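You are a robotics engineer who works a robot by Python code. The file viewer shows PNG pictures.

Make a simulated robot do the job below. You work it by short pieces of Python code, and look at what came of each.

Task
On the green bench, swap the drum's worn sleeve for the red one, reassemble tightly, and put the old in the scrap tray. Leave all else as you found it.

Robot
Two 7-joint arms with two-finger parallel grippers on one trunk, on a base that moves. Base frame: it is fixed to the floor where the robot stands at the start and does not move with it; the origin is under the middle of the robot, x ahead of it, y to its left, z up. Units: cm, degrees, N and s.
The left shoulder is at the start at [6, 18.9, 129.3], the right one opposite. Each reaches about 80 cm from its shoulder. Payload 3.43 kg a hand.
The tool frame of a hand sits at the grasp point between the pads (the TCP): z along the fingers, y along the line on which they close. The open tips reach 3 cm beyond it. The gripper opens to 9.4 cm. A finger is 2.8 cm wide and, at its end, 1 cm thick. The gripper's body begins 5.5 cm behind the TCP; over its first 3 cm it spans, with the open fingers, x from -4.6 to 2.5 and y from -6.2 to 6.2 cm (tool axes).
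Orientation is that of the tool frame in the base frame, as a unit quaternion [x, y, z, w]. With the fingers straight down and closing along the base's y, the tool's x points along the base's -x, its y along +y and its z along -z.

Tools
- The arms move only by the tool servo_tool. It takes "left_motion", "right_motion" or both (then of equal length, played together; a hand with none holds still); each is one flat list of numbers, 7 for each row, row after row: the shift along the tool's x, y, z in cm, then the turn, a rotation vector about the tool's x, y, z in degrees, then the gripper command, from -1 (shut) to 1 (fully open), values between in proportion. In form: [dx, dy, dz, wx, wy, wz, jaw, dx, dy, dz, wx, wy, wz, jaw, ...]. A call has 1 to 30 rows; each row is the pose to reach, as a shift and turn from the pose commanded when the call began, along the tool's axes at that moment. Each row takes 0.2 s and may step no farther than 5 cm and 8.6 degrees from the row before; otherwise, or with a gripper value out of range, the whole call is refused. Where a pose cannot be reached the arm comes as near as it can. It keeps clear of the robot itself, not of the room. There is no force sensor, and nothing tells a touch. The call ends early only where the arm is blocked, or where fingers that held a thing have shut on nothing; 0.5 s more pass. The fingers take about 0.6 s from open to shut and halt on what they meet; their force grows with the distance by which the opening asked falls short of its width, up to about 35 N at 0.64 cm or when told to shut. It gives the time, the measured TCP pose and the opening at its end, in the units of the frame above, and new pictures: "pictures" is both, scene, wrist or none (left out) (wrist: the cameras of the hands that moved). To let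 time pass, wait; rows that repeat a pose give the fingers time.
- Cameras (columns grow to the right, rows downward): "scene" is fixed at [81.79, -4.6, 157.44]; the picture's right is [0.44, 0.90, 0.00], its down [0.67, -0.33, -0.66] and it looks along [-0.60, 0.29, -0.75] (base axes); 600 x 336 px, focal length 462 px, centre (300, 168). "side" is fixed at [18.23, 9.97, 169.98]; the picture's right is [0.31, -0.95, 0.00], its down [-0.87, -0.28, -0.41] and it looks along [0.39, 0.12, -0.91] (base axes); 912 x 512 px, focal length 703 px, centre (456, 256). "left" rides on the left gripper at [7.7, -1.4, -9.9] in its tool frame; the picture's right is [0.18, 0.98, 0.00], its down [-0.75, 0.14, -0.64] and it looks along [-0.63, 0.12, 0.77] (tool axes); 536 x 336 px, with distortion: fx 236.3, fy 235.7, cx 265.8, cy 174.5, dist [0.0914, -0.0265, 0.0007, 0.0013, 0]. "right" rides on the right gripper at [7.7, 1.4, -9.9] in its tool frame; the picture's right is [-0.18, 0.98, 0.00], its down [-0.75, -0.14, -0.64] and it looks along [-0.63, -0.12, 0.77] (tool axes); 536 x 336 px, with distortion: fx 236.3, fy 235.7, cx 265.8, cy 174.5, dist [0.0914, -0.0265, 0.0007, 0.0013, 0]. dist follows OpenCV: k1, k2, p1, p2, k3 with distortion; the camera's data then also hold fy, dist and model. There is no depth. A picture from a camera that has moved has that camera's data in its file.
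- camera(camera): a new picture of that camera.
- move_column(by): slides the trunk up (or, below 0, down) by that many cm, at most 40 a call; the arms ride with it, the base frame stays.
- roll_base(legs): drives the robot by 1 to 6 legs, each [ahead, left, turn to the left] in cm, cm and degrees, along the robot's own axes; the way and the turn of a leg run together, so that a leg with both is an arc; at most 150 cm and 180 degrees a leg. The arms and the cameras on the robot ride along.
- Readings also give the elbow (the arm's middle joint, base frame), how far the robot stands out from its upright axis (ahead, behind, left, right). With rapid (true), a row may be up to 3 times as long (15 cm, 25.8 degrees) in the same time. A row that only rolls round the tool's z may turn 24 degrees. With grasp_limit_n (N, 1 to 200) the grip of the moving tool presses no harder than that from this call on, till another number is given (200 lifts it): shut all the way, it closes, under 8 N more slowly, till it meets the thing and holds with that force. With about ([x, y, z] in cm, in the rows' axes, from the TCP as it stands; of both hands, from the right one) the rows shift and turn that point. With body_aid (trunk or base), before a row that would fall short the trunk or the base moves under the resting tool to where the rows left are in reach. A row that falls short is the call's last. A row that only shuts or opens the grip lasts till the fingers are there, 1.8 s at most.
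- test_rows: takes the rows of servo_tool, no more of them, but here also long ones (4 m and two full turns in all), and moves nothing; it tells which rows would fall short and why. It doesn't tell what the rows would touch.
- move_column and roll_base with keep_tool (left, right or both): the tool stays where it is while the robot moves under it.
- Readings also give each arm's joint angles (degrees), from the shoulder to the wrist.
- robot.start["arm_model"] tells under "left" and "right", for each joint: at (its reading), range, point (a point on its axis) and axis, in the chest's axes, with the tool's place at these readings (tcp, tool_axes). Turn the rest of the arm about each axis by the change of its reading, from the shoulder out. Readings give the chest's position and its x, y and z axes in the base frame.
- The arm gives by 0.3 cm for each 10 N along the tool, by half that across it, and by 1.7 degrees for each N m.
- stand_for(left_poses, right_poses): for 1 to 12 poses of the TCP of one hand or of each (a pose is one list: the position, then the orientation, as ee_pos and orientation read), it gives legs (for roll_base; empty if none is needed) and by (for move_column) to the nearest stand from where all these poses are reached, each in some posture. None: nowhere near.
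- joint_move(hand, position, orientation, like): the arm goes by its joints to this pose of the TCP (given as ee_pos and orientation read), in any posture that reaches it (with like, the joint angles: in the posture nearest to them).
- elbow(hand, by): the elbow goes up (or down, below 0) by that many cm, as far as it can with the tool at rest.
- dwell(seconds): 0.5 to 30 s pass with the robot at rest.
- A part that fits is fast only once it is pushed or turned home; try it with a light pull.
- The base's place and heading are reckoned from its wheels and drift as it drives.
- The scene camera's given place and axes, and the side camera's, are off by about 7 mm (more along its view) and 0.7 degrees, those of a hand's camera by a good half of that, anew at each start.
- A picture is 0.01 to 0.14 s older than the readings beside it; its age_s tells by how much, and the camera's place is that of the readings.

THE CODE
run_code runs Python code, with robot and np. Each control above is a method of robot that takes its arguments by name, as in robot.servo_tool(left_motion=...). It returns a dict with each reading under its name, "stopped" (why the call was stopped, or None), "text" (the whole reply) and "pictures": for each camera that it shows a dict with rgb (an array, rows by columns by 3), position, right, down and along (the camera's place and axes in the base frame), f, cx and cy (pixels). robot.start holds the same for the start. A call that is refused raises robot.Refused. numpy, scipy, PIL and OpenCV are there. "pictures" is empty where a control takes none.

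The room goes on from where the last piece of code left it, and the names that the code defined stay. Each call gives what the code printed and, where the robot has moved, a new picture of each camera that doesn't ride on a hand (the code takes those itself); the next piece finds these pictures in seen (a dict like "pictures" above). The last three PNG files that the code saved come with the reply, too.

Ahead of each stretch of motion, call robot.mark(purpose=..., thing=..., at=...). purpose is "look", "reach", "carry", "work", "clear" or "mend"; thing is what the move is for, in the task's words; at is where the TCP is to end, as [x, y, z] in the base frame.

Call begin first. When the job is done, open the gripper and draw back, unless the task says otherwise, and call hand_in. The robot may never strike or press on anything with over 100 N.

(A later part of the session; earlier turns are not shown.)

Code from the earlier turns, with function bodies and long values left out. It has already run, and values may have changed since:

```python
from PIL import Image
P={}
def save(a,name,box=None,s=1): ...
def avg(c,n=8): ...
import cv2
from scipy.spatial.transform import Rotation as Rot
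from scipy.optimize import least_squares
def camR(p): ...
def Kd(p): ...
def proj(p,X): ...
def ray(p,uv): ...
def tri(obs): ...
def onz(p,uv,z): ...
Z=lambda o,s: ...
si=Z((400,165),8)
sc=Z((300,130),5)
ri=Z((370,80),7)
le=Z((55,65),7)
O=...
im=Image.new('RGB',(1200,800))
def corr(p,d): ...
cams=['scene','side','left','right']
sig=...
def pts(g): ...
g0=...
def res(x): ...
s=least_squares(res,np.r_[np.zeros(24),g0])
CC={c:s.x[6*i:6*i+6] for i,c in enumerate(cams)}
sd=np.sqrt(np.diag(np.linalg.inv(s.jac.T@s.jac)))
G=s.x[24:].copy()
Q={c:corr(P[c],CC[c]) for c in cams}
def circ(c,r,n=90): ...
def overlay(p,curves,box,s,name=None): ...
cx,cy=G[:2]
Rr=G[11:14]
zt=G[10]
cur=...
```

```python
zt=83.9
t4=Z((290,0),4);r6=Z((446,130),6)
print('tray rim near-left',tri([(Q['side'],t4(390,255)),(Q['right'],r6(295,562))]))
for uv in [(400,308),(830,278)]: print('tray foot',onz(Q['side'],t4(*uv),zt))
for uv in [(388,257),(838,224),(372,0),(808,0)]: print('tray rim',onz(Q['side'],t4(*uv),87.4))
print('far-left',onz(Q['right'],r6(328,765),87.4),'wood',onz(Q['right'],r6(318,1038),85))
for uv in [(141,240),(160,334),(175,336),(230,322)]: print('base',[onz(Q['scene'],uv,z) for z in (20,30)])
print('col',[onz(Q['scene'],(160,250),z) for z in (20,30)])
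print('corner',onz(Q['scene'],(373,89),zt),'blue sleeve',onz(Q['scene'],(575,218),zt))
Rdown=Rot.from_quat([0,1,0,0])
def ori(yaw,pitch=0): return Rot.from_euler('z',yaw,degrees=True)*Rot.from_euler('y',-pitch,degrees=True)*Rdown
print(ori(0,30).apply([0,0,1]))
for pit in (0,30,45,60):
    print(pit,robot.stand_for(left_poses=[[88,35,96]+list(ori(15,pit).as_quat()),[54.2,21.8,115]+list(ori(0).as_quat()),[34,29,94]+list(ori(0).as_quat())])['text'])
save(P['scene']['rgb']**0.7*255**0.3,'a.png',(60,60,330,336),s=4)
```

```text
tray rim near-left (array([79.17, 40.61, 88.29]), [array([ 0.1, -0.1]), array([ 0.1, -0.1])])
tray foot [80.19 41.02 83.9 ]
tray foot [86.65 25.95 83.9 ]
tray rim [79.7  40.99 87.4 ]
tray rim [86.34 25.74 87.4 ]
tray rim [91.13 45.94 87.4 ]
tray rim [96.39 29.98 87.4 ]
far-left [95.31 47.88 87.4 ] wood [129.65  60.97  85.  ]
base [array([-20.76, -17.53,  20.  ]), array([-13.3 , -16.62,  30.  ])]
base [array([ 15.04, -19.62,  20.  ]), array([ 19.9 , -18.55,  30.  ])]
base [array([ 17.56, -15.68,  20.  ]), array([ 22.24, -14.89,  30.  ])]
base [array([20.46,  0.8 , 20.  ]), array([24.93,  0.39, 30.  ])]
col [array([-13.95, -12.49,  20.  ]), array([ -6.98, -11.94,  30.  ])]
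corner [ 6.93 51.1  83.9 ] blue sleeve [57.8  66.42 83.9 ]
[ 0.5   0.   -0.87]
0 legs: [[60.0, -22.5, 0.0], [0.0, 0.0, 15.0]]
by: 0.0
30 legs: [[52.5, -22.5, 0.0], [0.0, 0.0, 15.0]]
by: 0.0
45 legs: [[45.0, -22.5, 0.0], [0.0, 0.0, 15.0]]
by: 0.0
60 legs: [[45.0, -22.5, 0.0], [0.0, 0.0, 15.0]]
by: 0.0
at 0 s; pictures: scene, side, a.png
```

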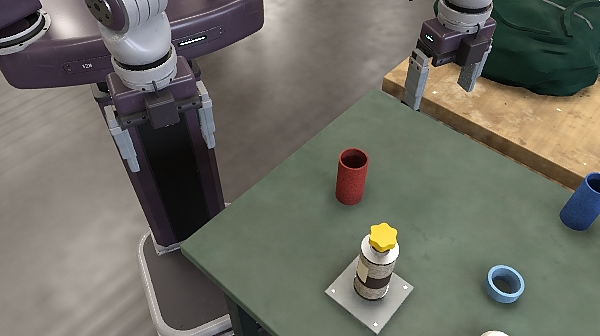

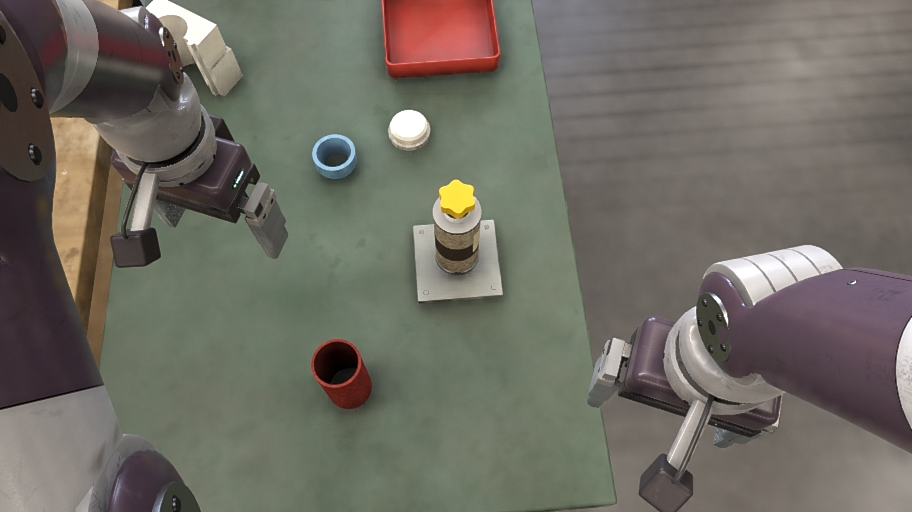

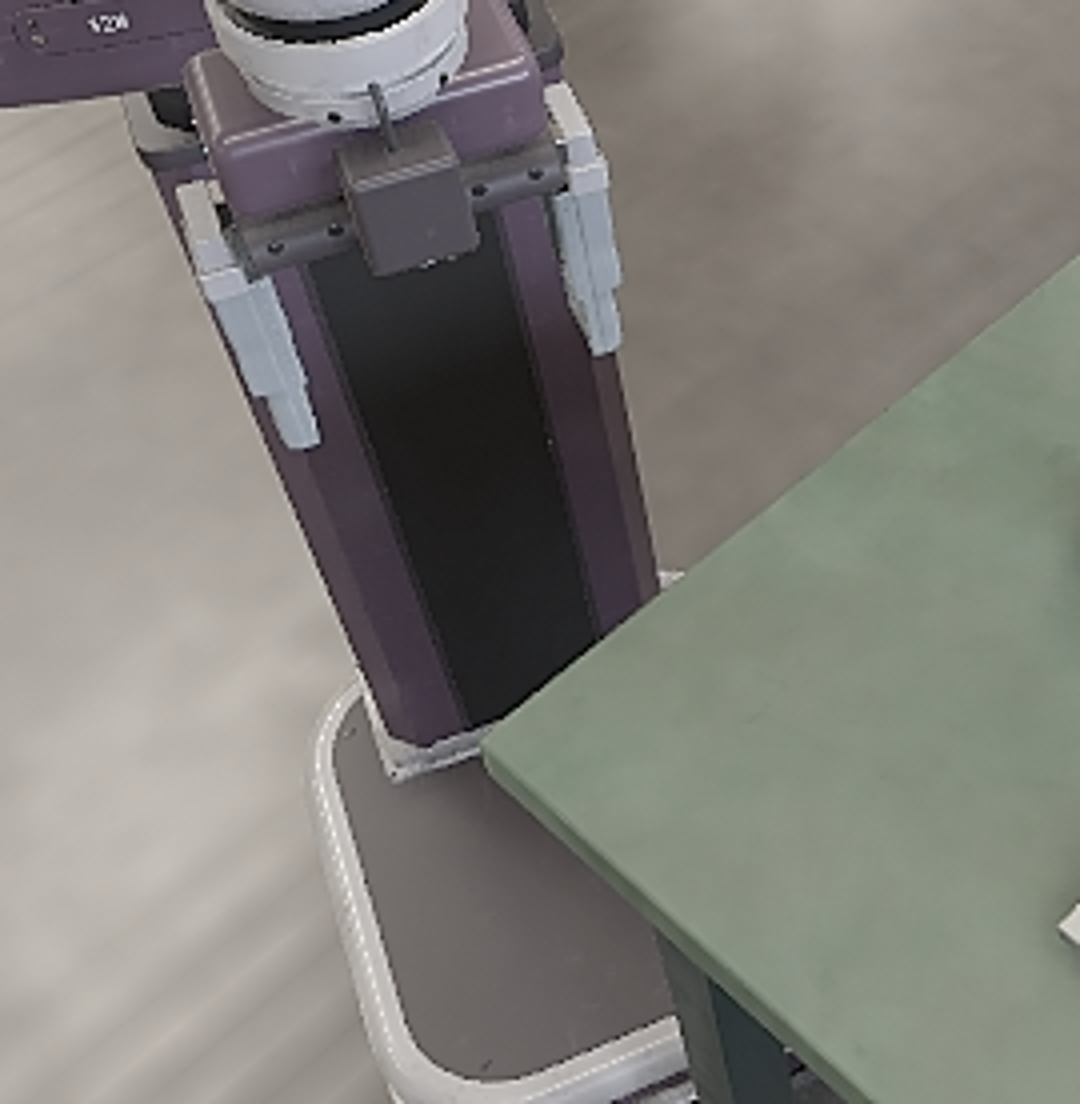

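```python
save(P['left']['rgb'],'a.png',(120,90,220,210),s=9)
save(P['left']['rgb'],'b.png',(320,120,420,240),s=9)
im=Image.new('RGB',(1500,900))
for i,(c,b) in enumerate([('side',(232,170,294,282)),('scene',(388,15,450,127)),('scene',(445,5,507,117))]):
    im.paste(Image.fromarray(P[c]['rgb'].astype(np.uint8)).crop(b).resize((496,896),Image.BICUBIC),(i*500,0))
im.save('c.png')
for uv in [(0,171),(98,222)]: print([onz(Q['right'],uv,z) for z in (70,84,90)])
```

```text
[array([ 56.16, -80.64,  70.  ]), array([ 48.66, -59.84,  84.  ]), array([ 45.45, -50.92,  90.  ])]
[array([ 81.03, -69.03,  70.  ]), array([ 67.08, -51.24,  84.  ]), array([ 61.1 , -43.62,  90.  ])]
at 0 s; pictures: a.png, b.png, c.png
```

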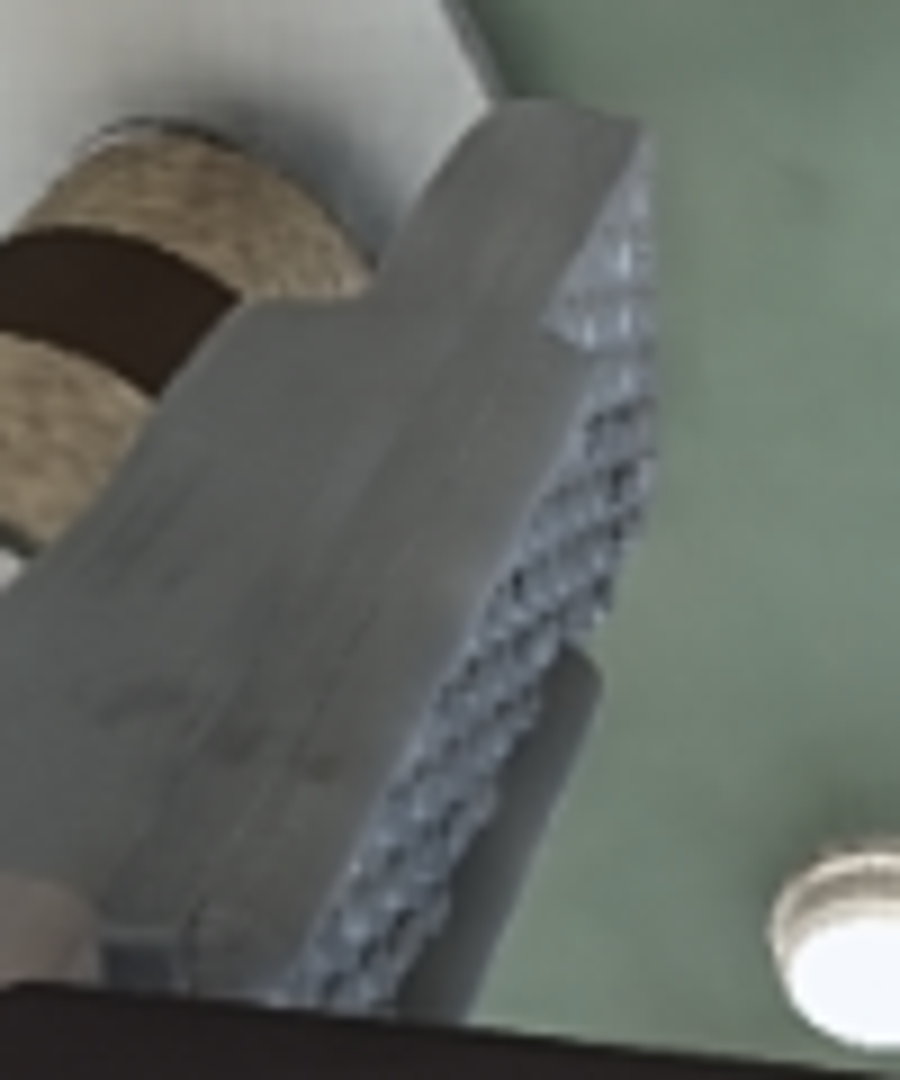

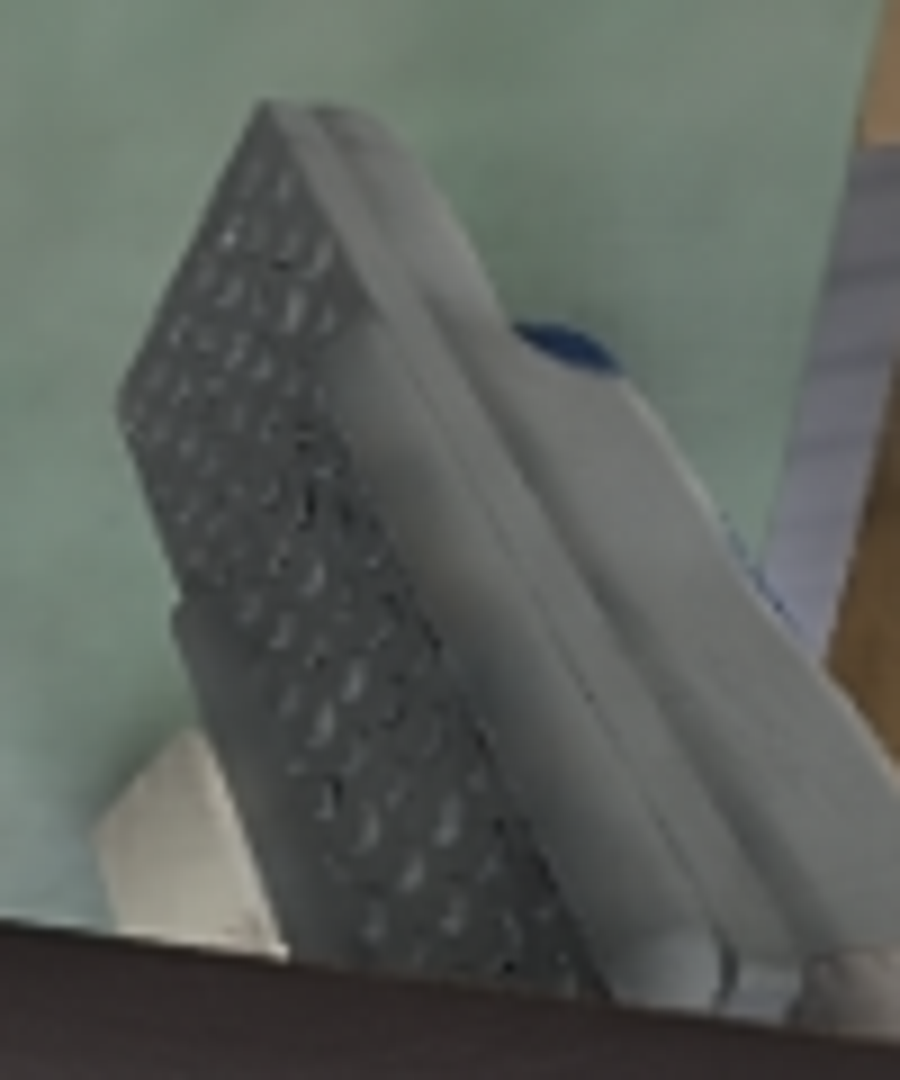

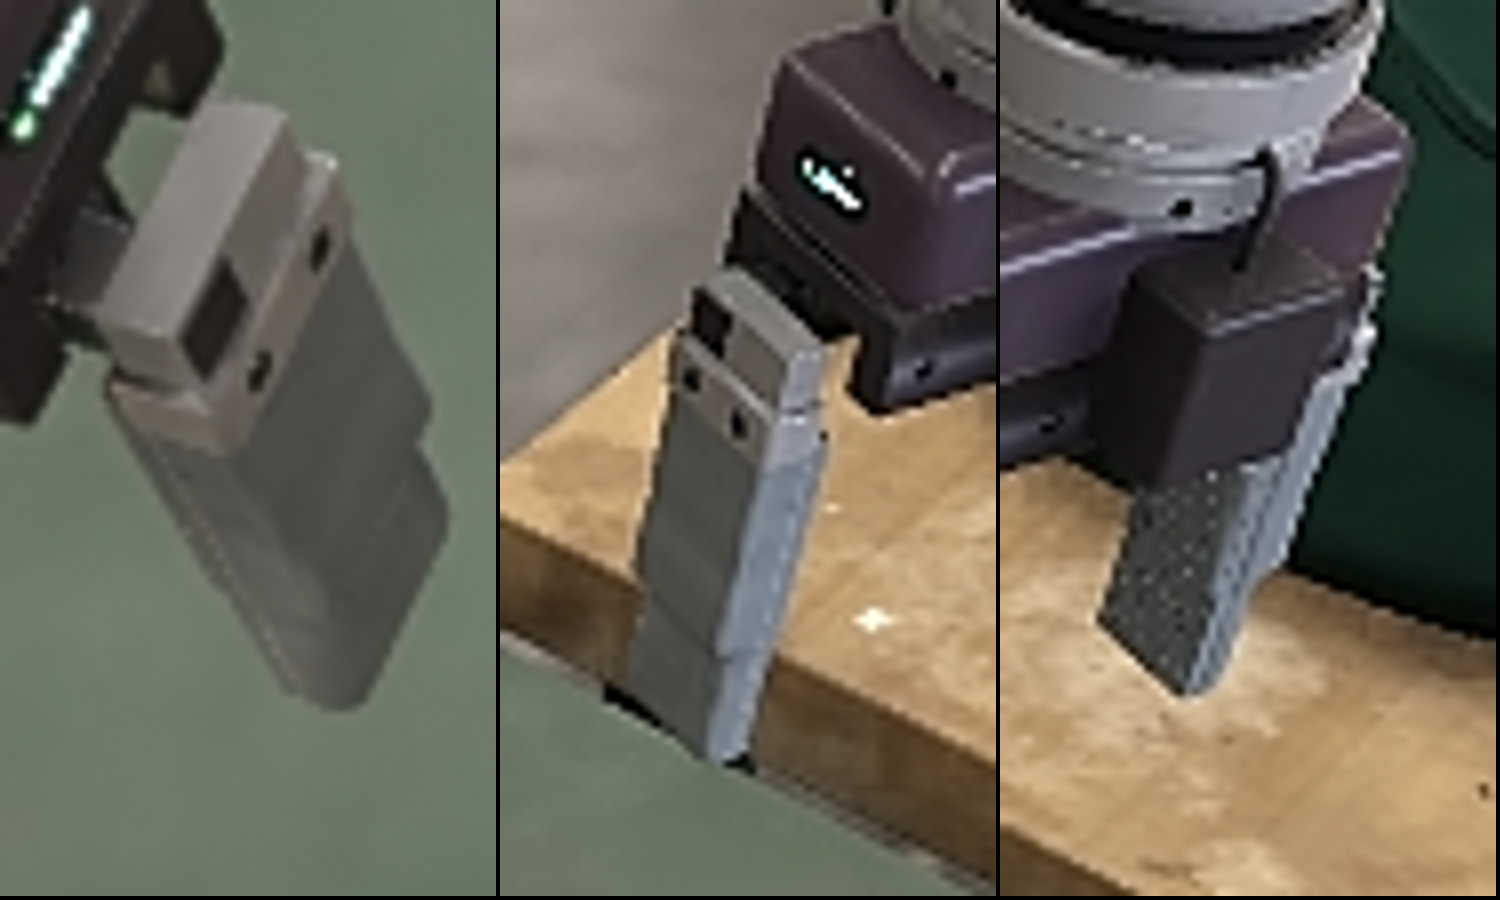

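```python
st=robot.start
def pose(r,h): return np.array(r[h+'_ee_pos'],float),Rot.from_quat(r[h+'_orientation'])
# general bundle: views = list of dict(cam,p,obs{name:uv},tool{hand:(pos,R,gap)})
def tools(r): return {h:pose(r,h)+(r[h+'_finger_gap'],) for h in ('left','right')}
V=[dict(cam=c,p=P[c],obs={k:o[c] for k,o in O.items() if c in o},tool=tools(st)) for c in cams]
V[2]['obs'].update({('left',1,-1):(192.2,103.9),('left',1,1):(349.1,131.1),('left',-1,1):(333,165.6)})
V[0]['obs'].update({('left',1,1):(457.4,83),('left',-1,1):(467.9,92)})
X0=np.r_[s.x,1.4,3.0,0.0]
def bundle(verbose=True):
    global X0,CC,G,Q
    def res(x,lab=None):
        D=pts(x[24:]);r=[];w,d,e=x[-3:]
        for j,v in enumerate(V):
            i=cams.index(v['cam']);C=corr(v['p'],x[6*i:6*i+6])
            for k,uv in v['obs'].items():
                if isinstance(k,tuple):
                    p,R,g=v['tool'][k[0]];X=p+R.apply([k[1]*w,k[2]*(g/2+e),d]);sg=0.7
                else: X=D[k];sg=0.7 if k=='T' else 0.4
                e2=(proj(C,X)[0]-uv);r+=list(e2/sg)
                if lab is not None and np.abs(e2/sg).max()>2: lab.append((j,v['cam'],k,e2.round(1)))
        for i,c in enumerate(cams): r+=list(x[6*i:6*i+6]/sig[c])
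        r+=[(w-1.4)/.05,(d-3)/.1,e/.1]
        return np.array(r)
    s=least_squares(res,X0);X0=s.x;lab=[];res(X0,lab)
    CC={c:X0[6*i:6*i+6] for i,c in enumerate(cams)};G=X0[24:].copy();Q={c:corr(P[c],CC[c]) for c in cams}
    if verbose: print(s.cost,lab);print(CC);print(G);print(np.sqrt(np.diag(np.linalg.inv(s.jac.T@s.jac)))[24:])
bundle()
for c,f,L in [('side',si,[(448,116),(587,170),(598,305),(465,385),(326,330),(313,200)]),('scene',sc,[(420,463),(486,505),(478,568),(408,585),(347,543),(355,482)])]:
    A=np.array([onz(Q[c],f(*u),G[7]) for u in L]);A-=A.mean(0)
    print(c,np.degrees(np.arctan2(A[:,1],A[:,0]))%60,np.linalg.norm(A,axis=1))
from scipy.interpolate import PchipInterpolator
# commanded state: x,y,z,yaw,pitch,gap
S={'left':np.r_[st['left_ee_pos'],0,0,9.4],'right':np.r_[st['right_ee_pos'],0,0,9.4]}
def plan(h,wps,v=3.5,w=7.0,n=None,roll=None):
    W=np.array([S[h]]+[np.array(a,float) for a in wps])
    d=np.diff(W,axis=0)
    L=np.maximum.reduce([np.linalg.norm(d[:,:3],axis=1)/v,np.hypot(d[:,3]/(roll or w),d[:,4]/w),np.full(len(d),.3)])
    t=np.r_[0,np.cumsum(L)]
    f=PchipInterpolator(t,W)
    n=n or int(np.ceil(t[-1]+1.2))
    wt=np.ones(n)
    if n>=4: wt[0]=wt[-1]=.45
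    return f(np.cumsum(wt)/wt.sum()*t[-1])
def rows(h,T):
    p0=S[h][:3];R0=ori(*S[h][3:5]);out=[]
    for a in T:
        rv=(R0.inv()*ori(*a[3:5])).as_rotvec(degrees=True)
        if abs(a[4])<1e-6 and abs(S[h][4])<1e-6: rv=np.array([0,0,-(a[3]-S[h][3])])
        out+=list(R0.inv().apply(a[:3]-p0))+list(rv)+[float(np.clip(a[5]/4.7-1,-1,1))]
    return [round(float(x),4) for x in out]
LOG=[]
def rep(r,h):
    p,R=pose(r,h);e=(R*ori(*S[h][3:5]).inv()).as_rotvec(degrees=True)
    print(h,'t',r['time_s'],'stop',r['stopped'],'pos',p,'dpos',p-S[h][:3],'drot',e,'gap',r[h+'_finger_gap'],'q',r[h+'_joint angles'])
def run(h,T,**k):
    global last
    r=robot.servo_tool(**{h+'_motion':rows(h,T)},**k);S[h]=np.array(T[-1],float);last=r;LOG.append(r);rep(r,h)
    if r['stopped']: print(r['text']);raise RuntimeError('stopped')
    return r
def test(h,T): print(robot.test_rows(**{h+'_motion':rows(h,T)})['text'])
T=plan('left',[[G[0],G[1],107.5,-158,0,6.5]]);print(len(T));test('left',T)
test('left',np.array([[G[0],G[1],102,y,0,6.5] for y in (-80,-158,-80,0,80,142,168)]))
for pit in (45,60,75):
    print(pit);test('right',np.array([[G[0]-7,G[1]-6,97,40,pit,9],[G[0],G[1],95,40,pit,9],[G[0],G[1],112,40,pit,9]]))
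```

```text
19.816341224789888 []
{'scene': array([-0.11, -0.1 , -0.57, -0.26, -0.44, -0.71]), 'side': array([ 0.02,  0.25,  0.17,  0.24, -0.19, -0.37]), 'left': array([-0.22,  0.02, -0.26, -0.11, -0.18, -0.01]), 'right': array([ 0.11, -0.33,  0.29,  0.35, -0.16,  0.07])}
[ 53.98  21.67  84.86  23.17   5.45   4.39   0.11 101.88  30.98  -5.43  83.42  33.87  28.98  94.69  63.19  42.63  86.89  71.55  34.74  85.91   1.37
   2.97   0.08]
[0.12 0.11 0.23 0.18 0.03 0.02 0.05 0.17 0.15 0.22 0.34 0.1  0.11 0.22 0.15 0.12 0.23 0.26 0.14 0.35 0.03 0.09 0.05]
side [21.32 23.25 24.49 21.52 23.2  26.46] [2.13 2.21 2.12 2.09 2.17 2.13]
scene [24.64 21.77 21.96 22.3  22.75 22.96] [2.14 2.21 2.17 2.09 2.14 2.14]
24
every row is in reach
every row is in reach
45
every row is in reach
60
right hand would fall short: row 1, 2, 3 (row 1: joint 3, 5, 7 at its end (1 is at the shoulder); short by 6.1 cm and 16.0 degrees; another posture of the arm reaches the last pose; with body_aid the robot looks for a place from which the rows are in reach)
75
right hand would fall short: row 1, 2, 3 (row 1: joint 3, 7 at its end (1 is at the shoulder); short by 11.1 cm and 34.0 degrees; another posture of the arm reaches the last pose; with body_aid the robot looks for a place from which the rows are in reach)
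at 0 s; pictures: scene, side
```

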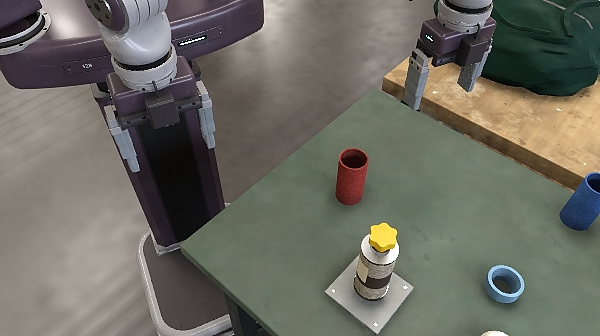

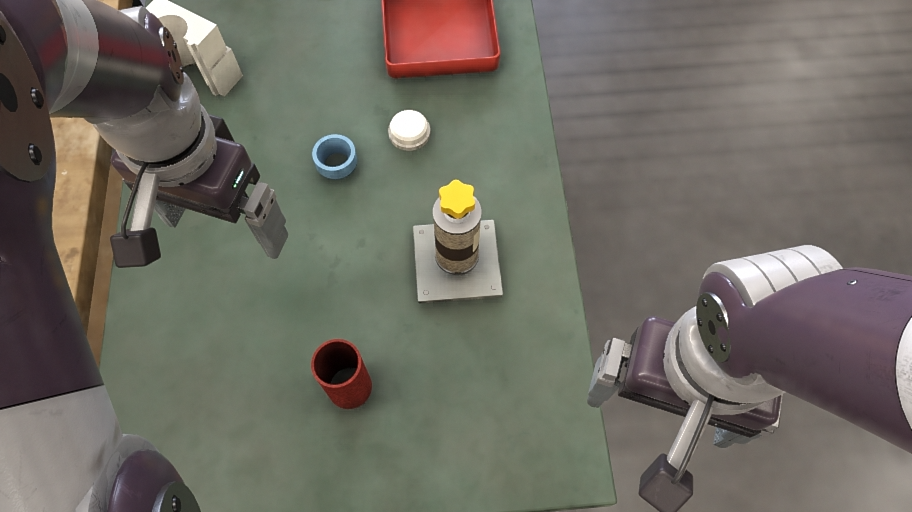

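```python
D=G[:2].copy()
robot.mark(purpose='reach',thing='knob of the drum',at=[float(D[0]),float(D[1]),102.4])
r=run('left',plan('left',[[D[0],D[1],107.0,-157,0,6.5]]))
def snap(cs,n=4):
    out={c:avg(c,n) for c in cs};return out
N=snap(cams)
save(N['left']['rgb'],'a.png',s=2.5)
save(N['right']['rgb'],'b.png',(370,80,536,280),s=5)
save(N['scene']['rgb'],'c.png',(300,130,460,336),s=5)
```

```text
left t 6.0 stop None pos [ 53.89  21.54 107.04] dpos [-0.09 -0.13  0.04] drot [ 0.16 -0.2  -0.04] gap 6.65 q [3.0, 49.0, 7.5, 82.0, -0.2, 41.2, -159.9]
at 6 s; pictures: scene, side, a.png, b.png, c.png
```

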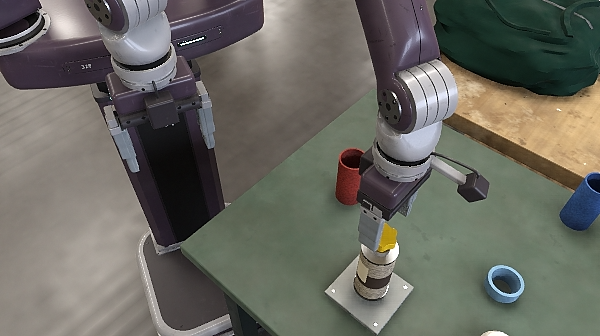

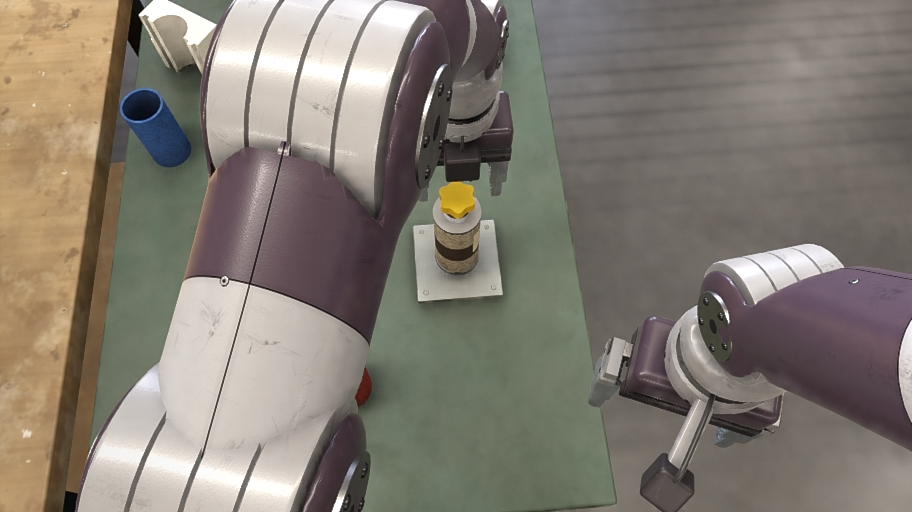

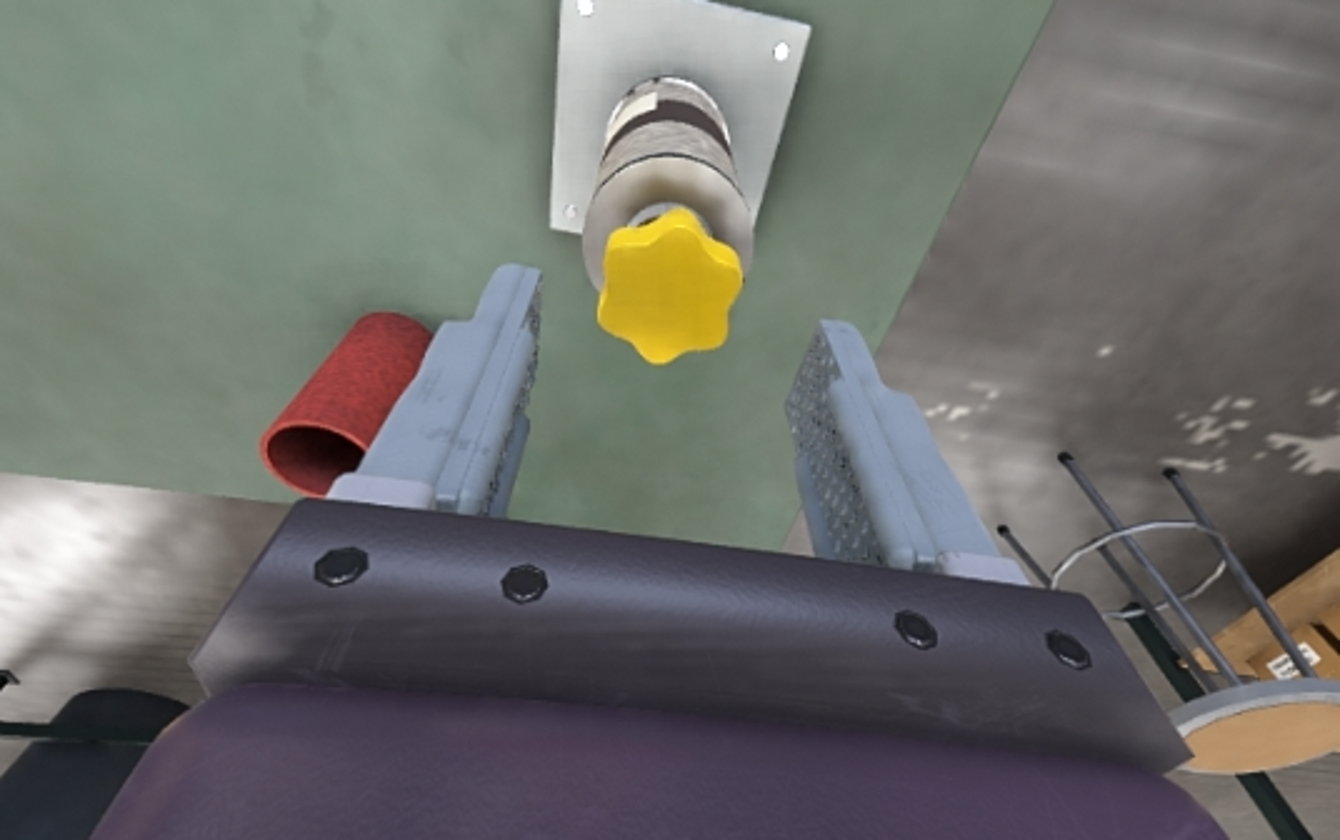

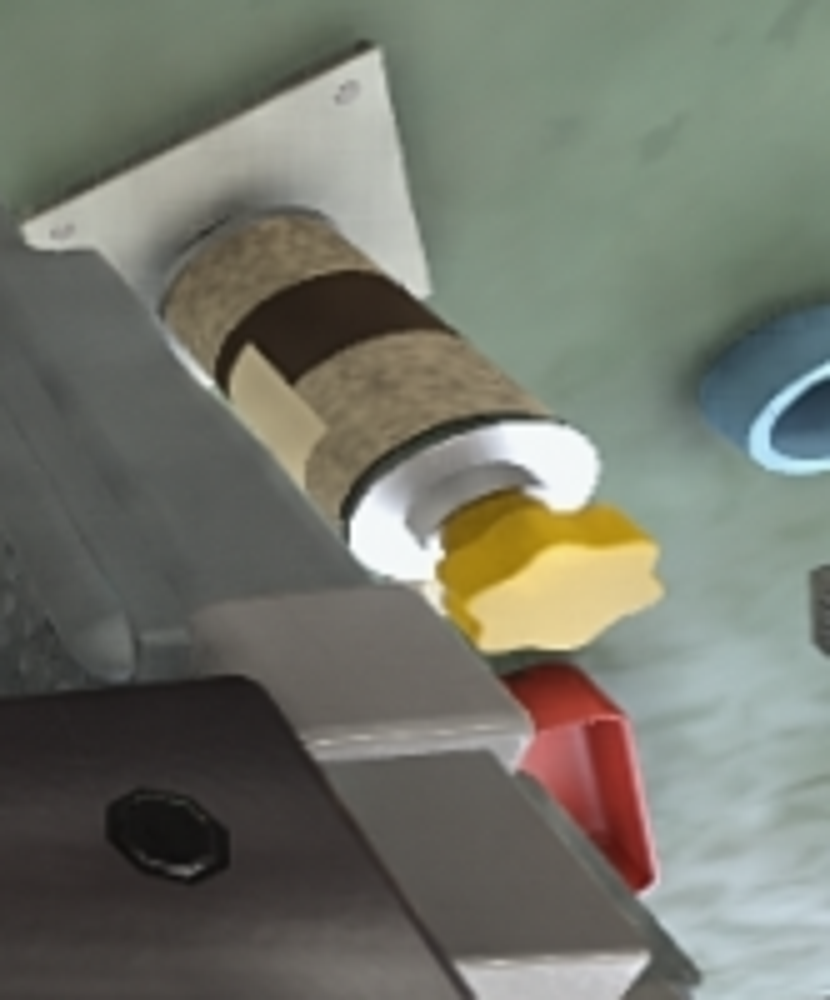

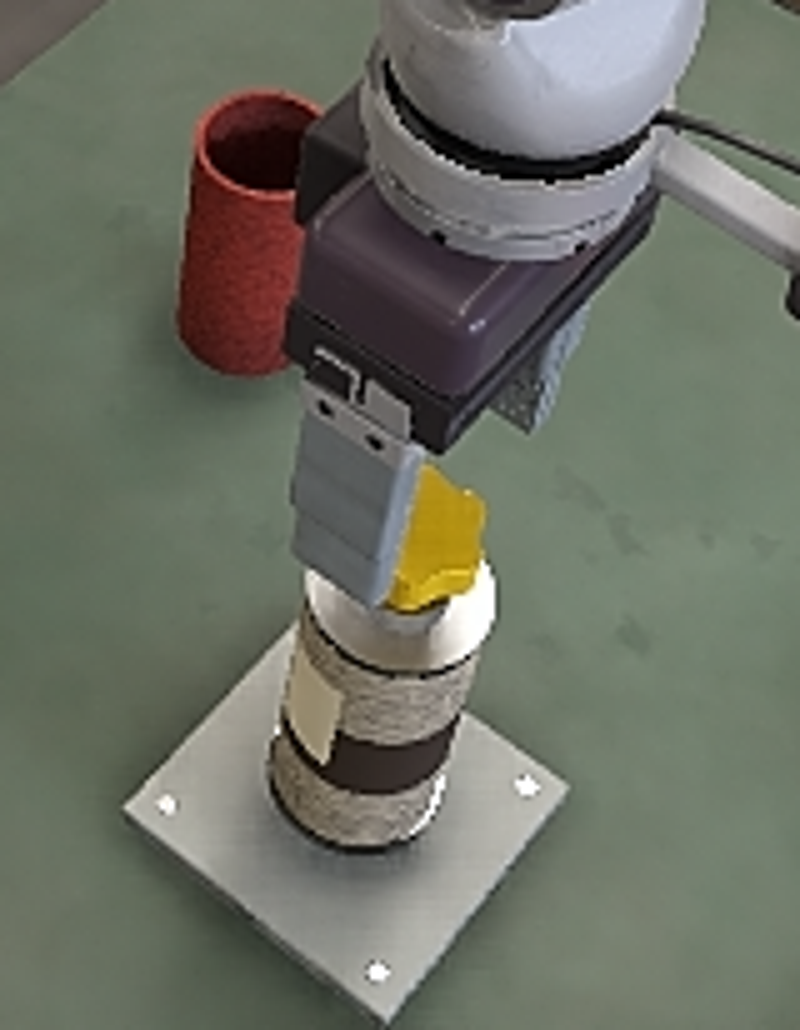

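```python
N1=N;r1=r
def star(c,R=2.15,a0=23.1): 
    t=np.radians(a0+60*np.arange(6));return np.array(c)+R*np.stack([np.cos(t),np.sin(t),0*t],1)
ql=corr(N['left'],CC['left'])
_=overlay(ql,[np.array(list(pts(G).values())),star([D[0],D[1],G[7]])],(200,0,350,170),8,'a.png')
save(N['left']['rgb'],'b.png',(90,110,190,210),s=8)
print({k:((proj(ql,v)[0]-(200,0))*8).round() for k,v in pts(G).items()})
```

```text
{'A': array([166., 736.]), 'a': array([232., 688.]), 'B': array([784., 849.]), 'b': array([742., 783.]), 'C': array([1003.,   93.]), 'c': array([905., 171.]), 'D': array([208., -94.]), 'd': array([281.,  29.]), 'K': array([547., 972.]), 'T': array([ 888., 1782.]), 'R': array([-559., 1486.]), 'U': array([ -865., -1832.]), 'W': array([  426., -2126.])}
at 6 s; pictures: a.png, b.png
```

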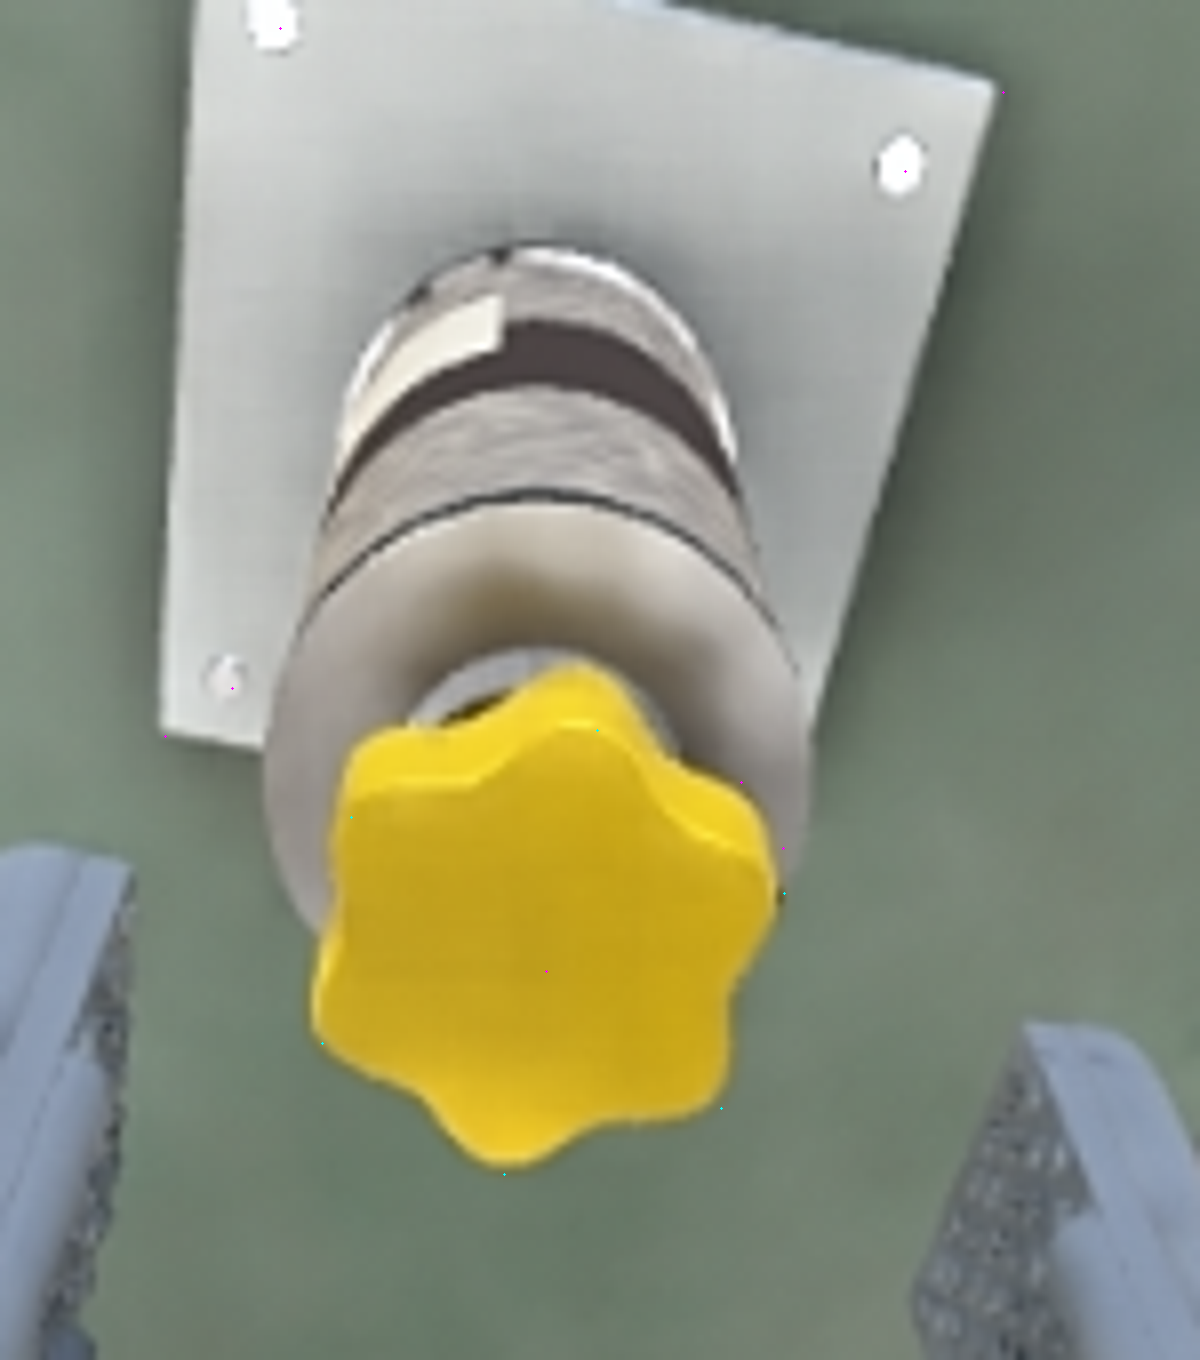

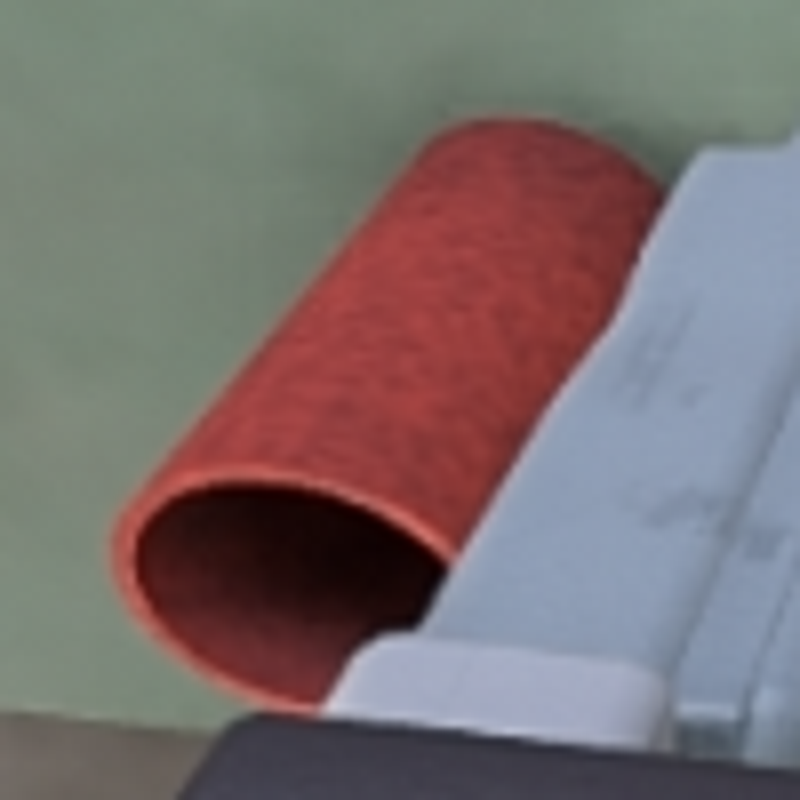

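```python
z8=Z((200,0),8)
V.append(dict(cam='left',p=N1['left'],tool=tools(r1),obs={'A':z8(159,731),'a':z8(226,679),'C':z8(999,86),'c':z8(901,165),'d':z8(272,21),'K':z8(540,964),('left',1,-1):z8(134,864),('left',1,1):z8(1022,1021),('left',-1,1):z8(910,1300)}))
bundle()
ql=corr(N1['left'],CC['left']);p,R=pose(r1,'left')
o=R.inv().apply(ql['position']-p);v=R.inv().apply(ray(ql,z8(1095,1205)));print('ridge start',o+v*(1.38-o[0])/v[0])
D=G[:2].copy();zk=G[7]
r=run('left',plan('left',[[D[0]+.05,D[1]+.08,zk+.8,-157,0,6.5]],v=2))
r=run('left',np.array([np.r_[S['left'][:5],0]]))
N=snap(['left','right'])
save(N['left']['rgb'],'a.png',(160,0,380,240),s=4)
save(N['right']['rgb'],'b.png',(370,80,536,280),s=5)
```

```text
25.69864274648812 []
{'scene': array([-0.04, -0.15, -0.43, -0.28, -0.43, -0.75]), 'side': array([-0.03,  0.21,  0.26,  0.26, -0.2 , -0.37]), 'left': array([-0.23,  0.06, -0.25, -0.13, -0.11,  0.01]), 'right': array([ 0.2 , -0.32,  0.3 ,  0.33, -0.12,  0.09])}
[ 53.99  21.75  84.94  23.15   5.44   4.38   0.1  101.93  31.03  -5.31  83.45  33.91  29.04  94.73  63.17  42.67  86.98  71.53  34.81  85.99   1.37
   2.97   0.08]
[0.03 0.03 0.16 0.14 0.02 0.02 0.05 0.11 0.11 0.13 0.28 0.07 0.07 0.18 0.08 0.08 0.18 0.21 0.09 0.29 0.02 0.09 0.03]
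ridge start [1.38 3.38 0.53]
left t 7.1 stop None pos [ 54.01  21.59 102.97] dpos [-0.03 -0.24  0.24] drot [ 0.    0.   -0.04] gap 6.65 q [3.2, 53.7, 9.0, 79.7, -0.1, 37.4, -160.1]
left t 7.9 stop None pos [ 53.99  21.6  102.98] dpos [-0.05 -0.23  0.25] drot [ 0.    0.   -0.04] gap 4.05 q [3.2, 53.8, 9.0, 79.5, -0.1, 37.6, -160.1]
at 8 s; pictures: scene, side, a.png, b.png
```

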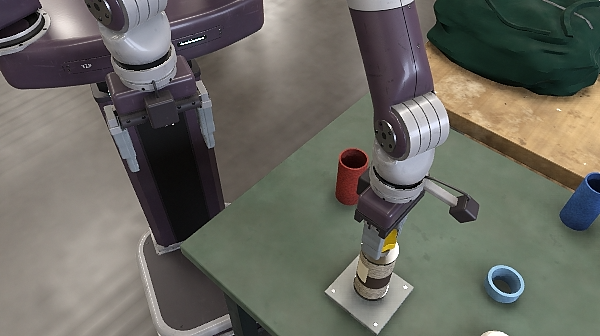

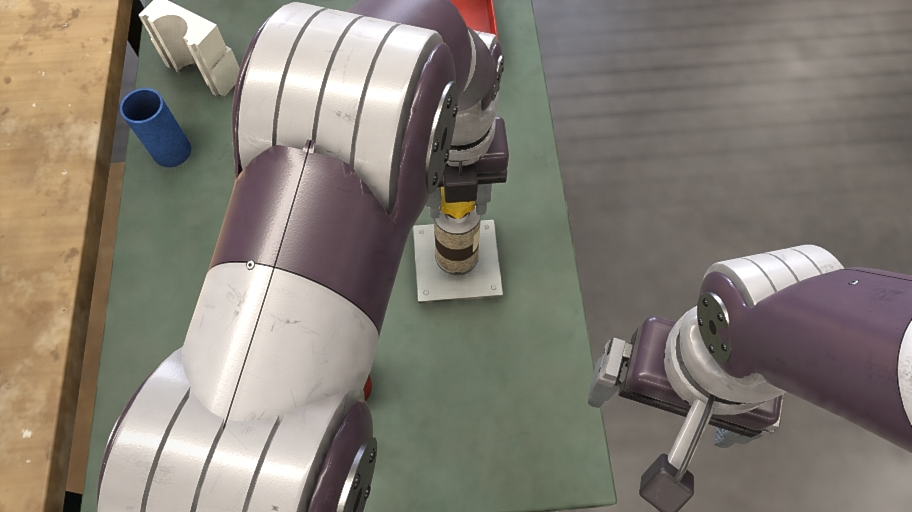

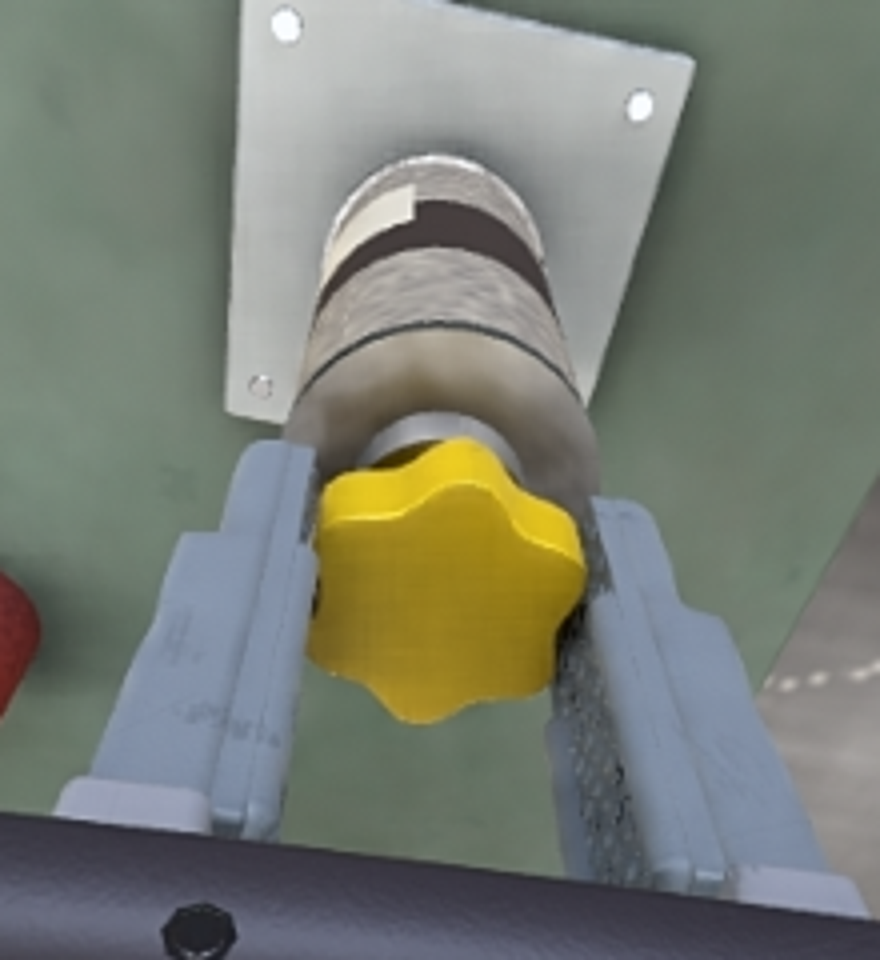

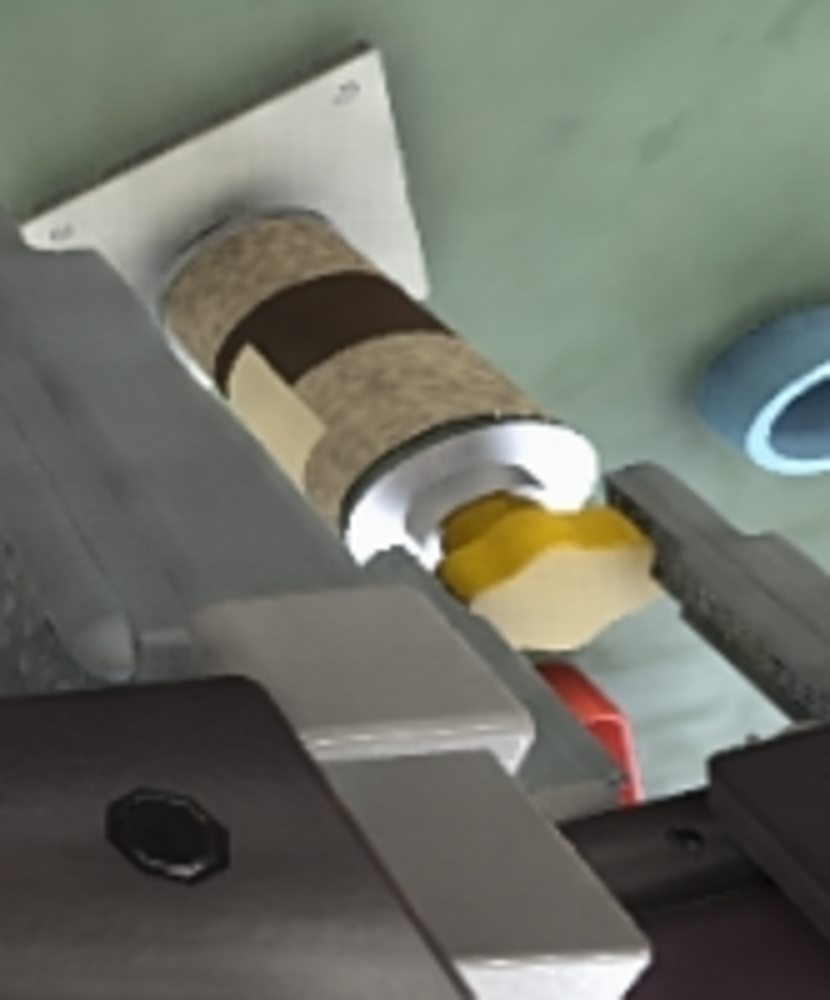

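```python
N2=N;r2=r
robot.mark(purpose='work',thing='knob of the drum (unscrew)',at=[float(x) for x in S['left'][:3]])
def turn(h,dy,dz=0,step=8,gap=None):
    n=int(np.ceil(abs(dy)/step));a=S[h].copy();T=[]
    for i in range(1,n+1):
        b=a.copy();b[3]+=dy*i/n;b[2]+=dz*i/n
        if gap is not None:b[5]=gap
        T.append(b)
    return np.array(T)
r=run('left',turn('left',24,0.02,6))
N=snap(['left','right'])
save(N['left']['rgb'],'a.png',(160,0,380,240),s=4)
save(N['right']['rgb'],'b.png',(370,80,536,280),s=5)
```

```text
left t 9.1 stop None pos [ 54.02  21.57 102.99] dpos [-0.02 -0.26  0.24] drot [0.   0.   0.13] gap 4.05 q [3.3, 53.7, 9.3, 79.3, 0.0, 37.6, -136.2]
at 9 s; pictures: scene, side, a.png, b.png
```

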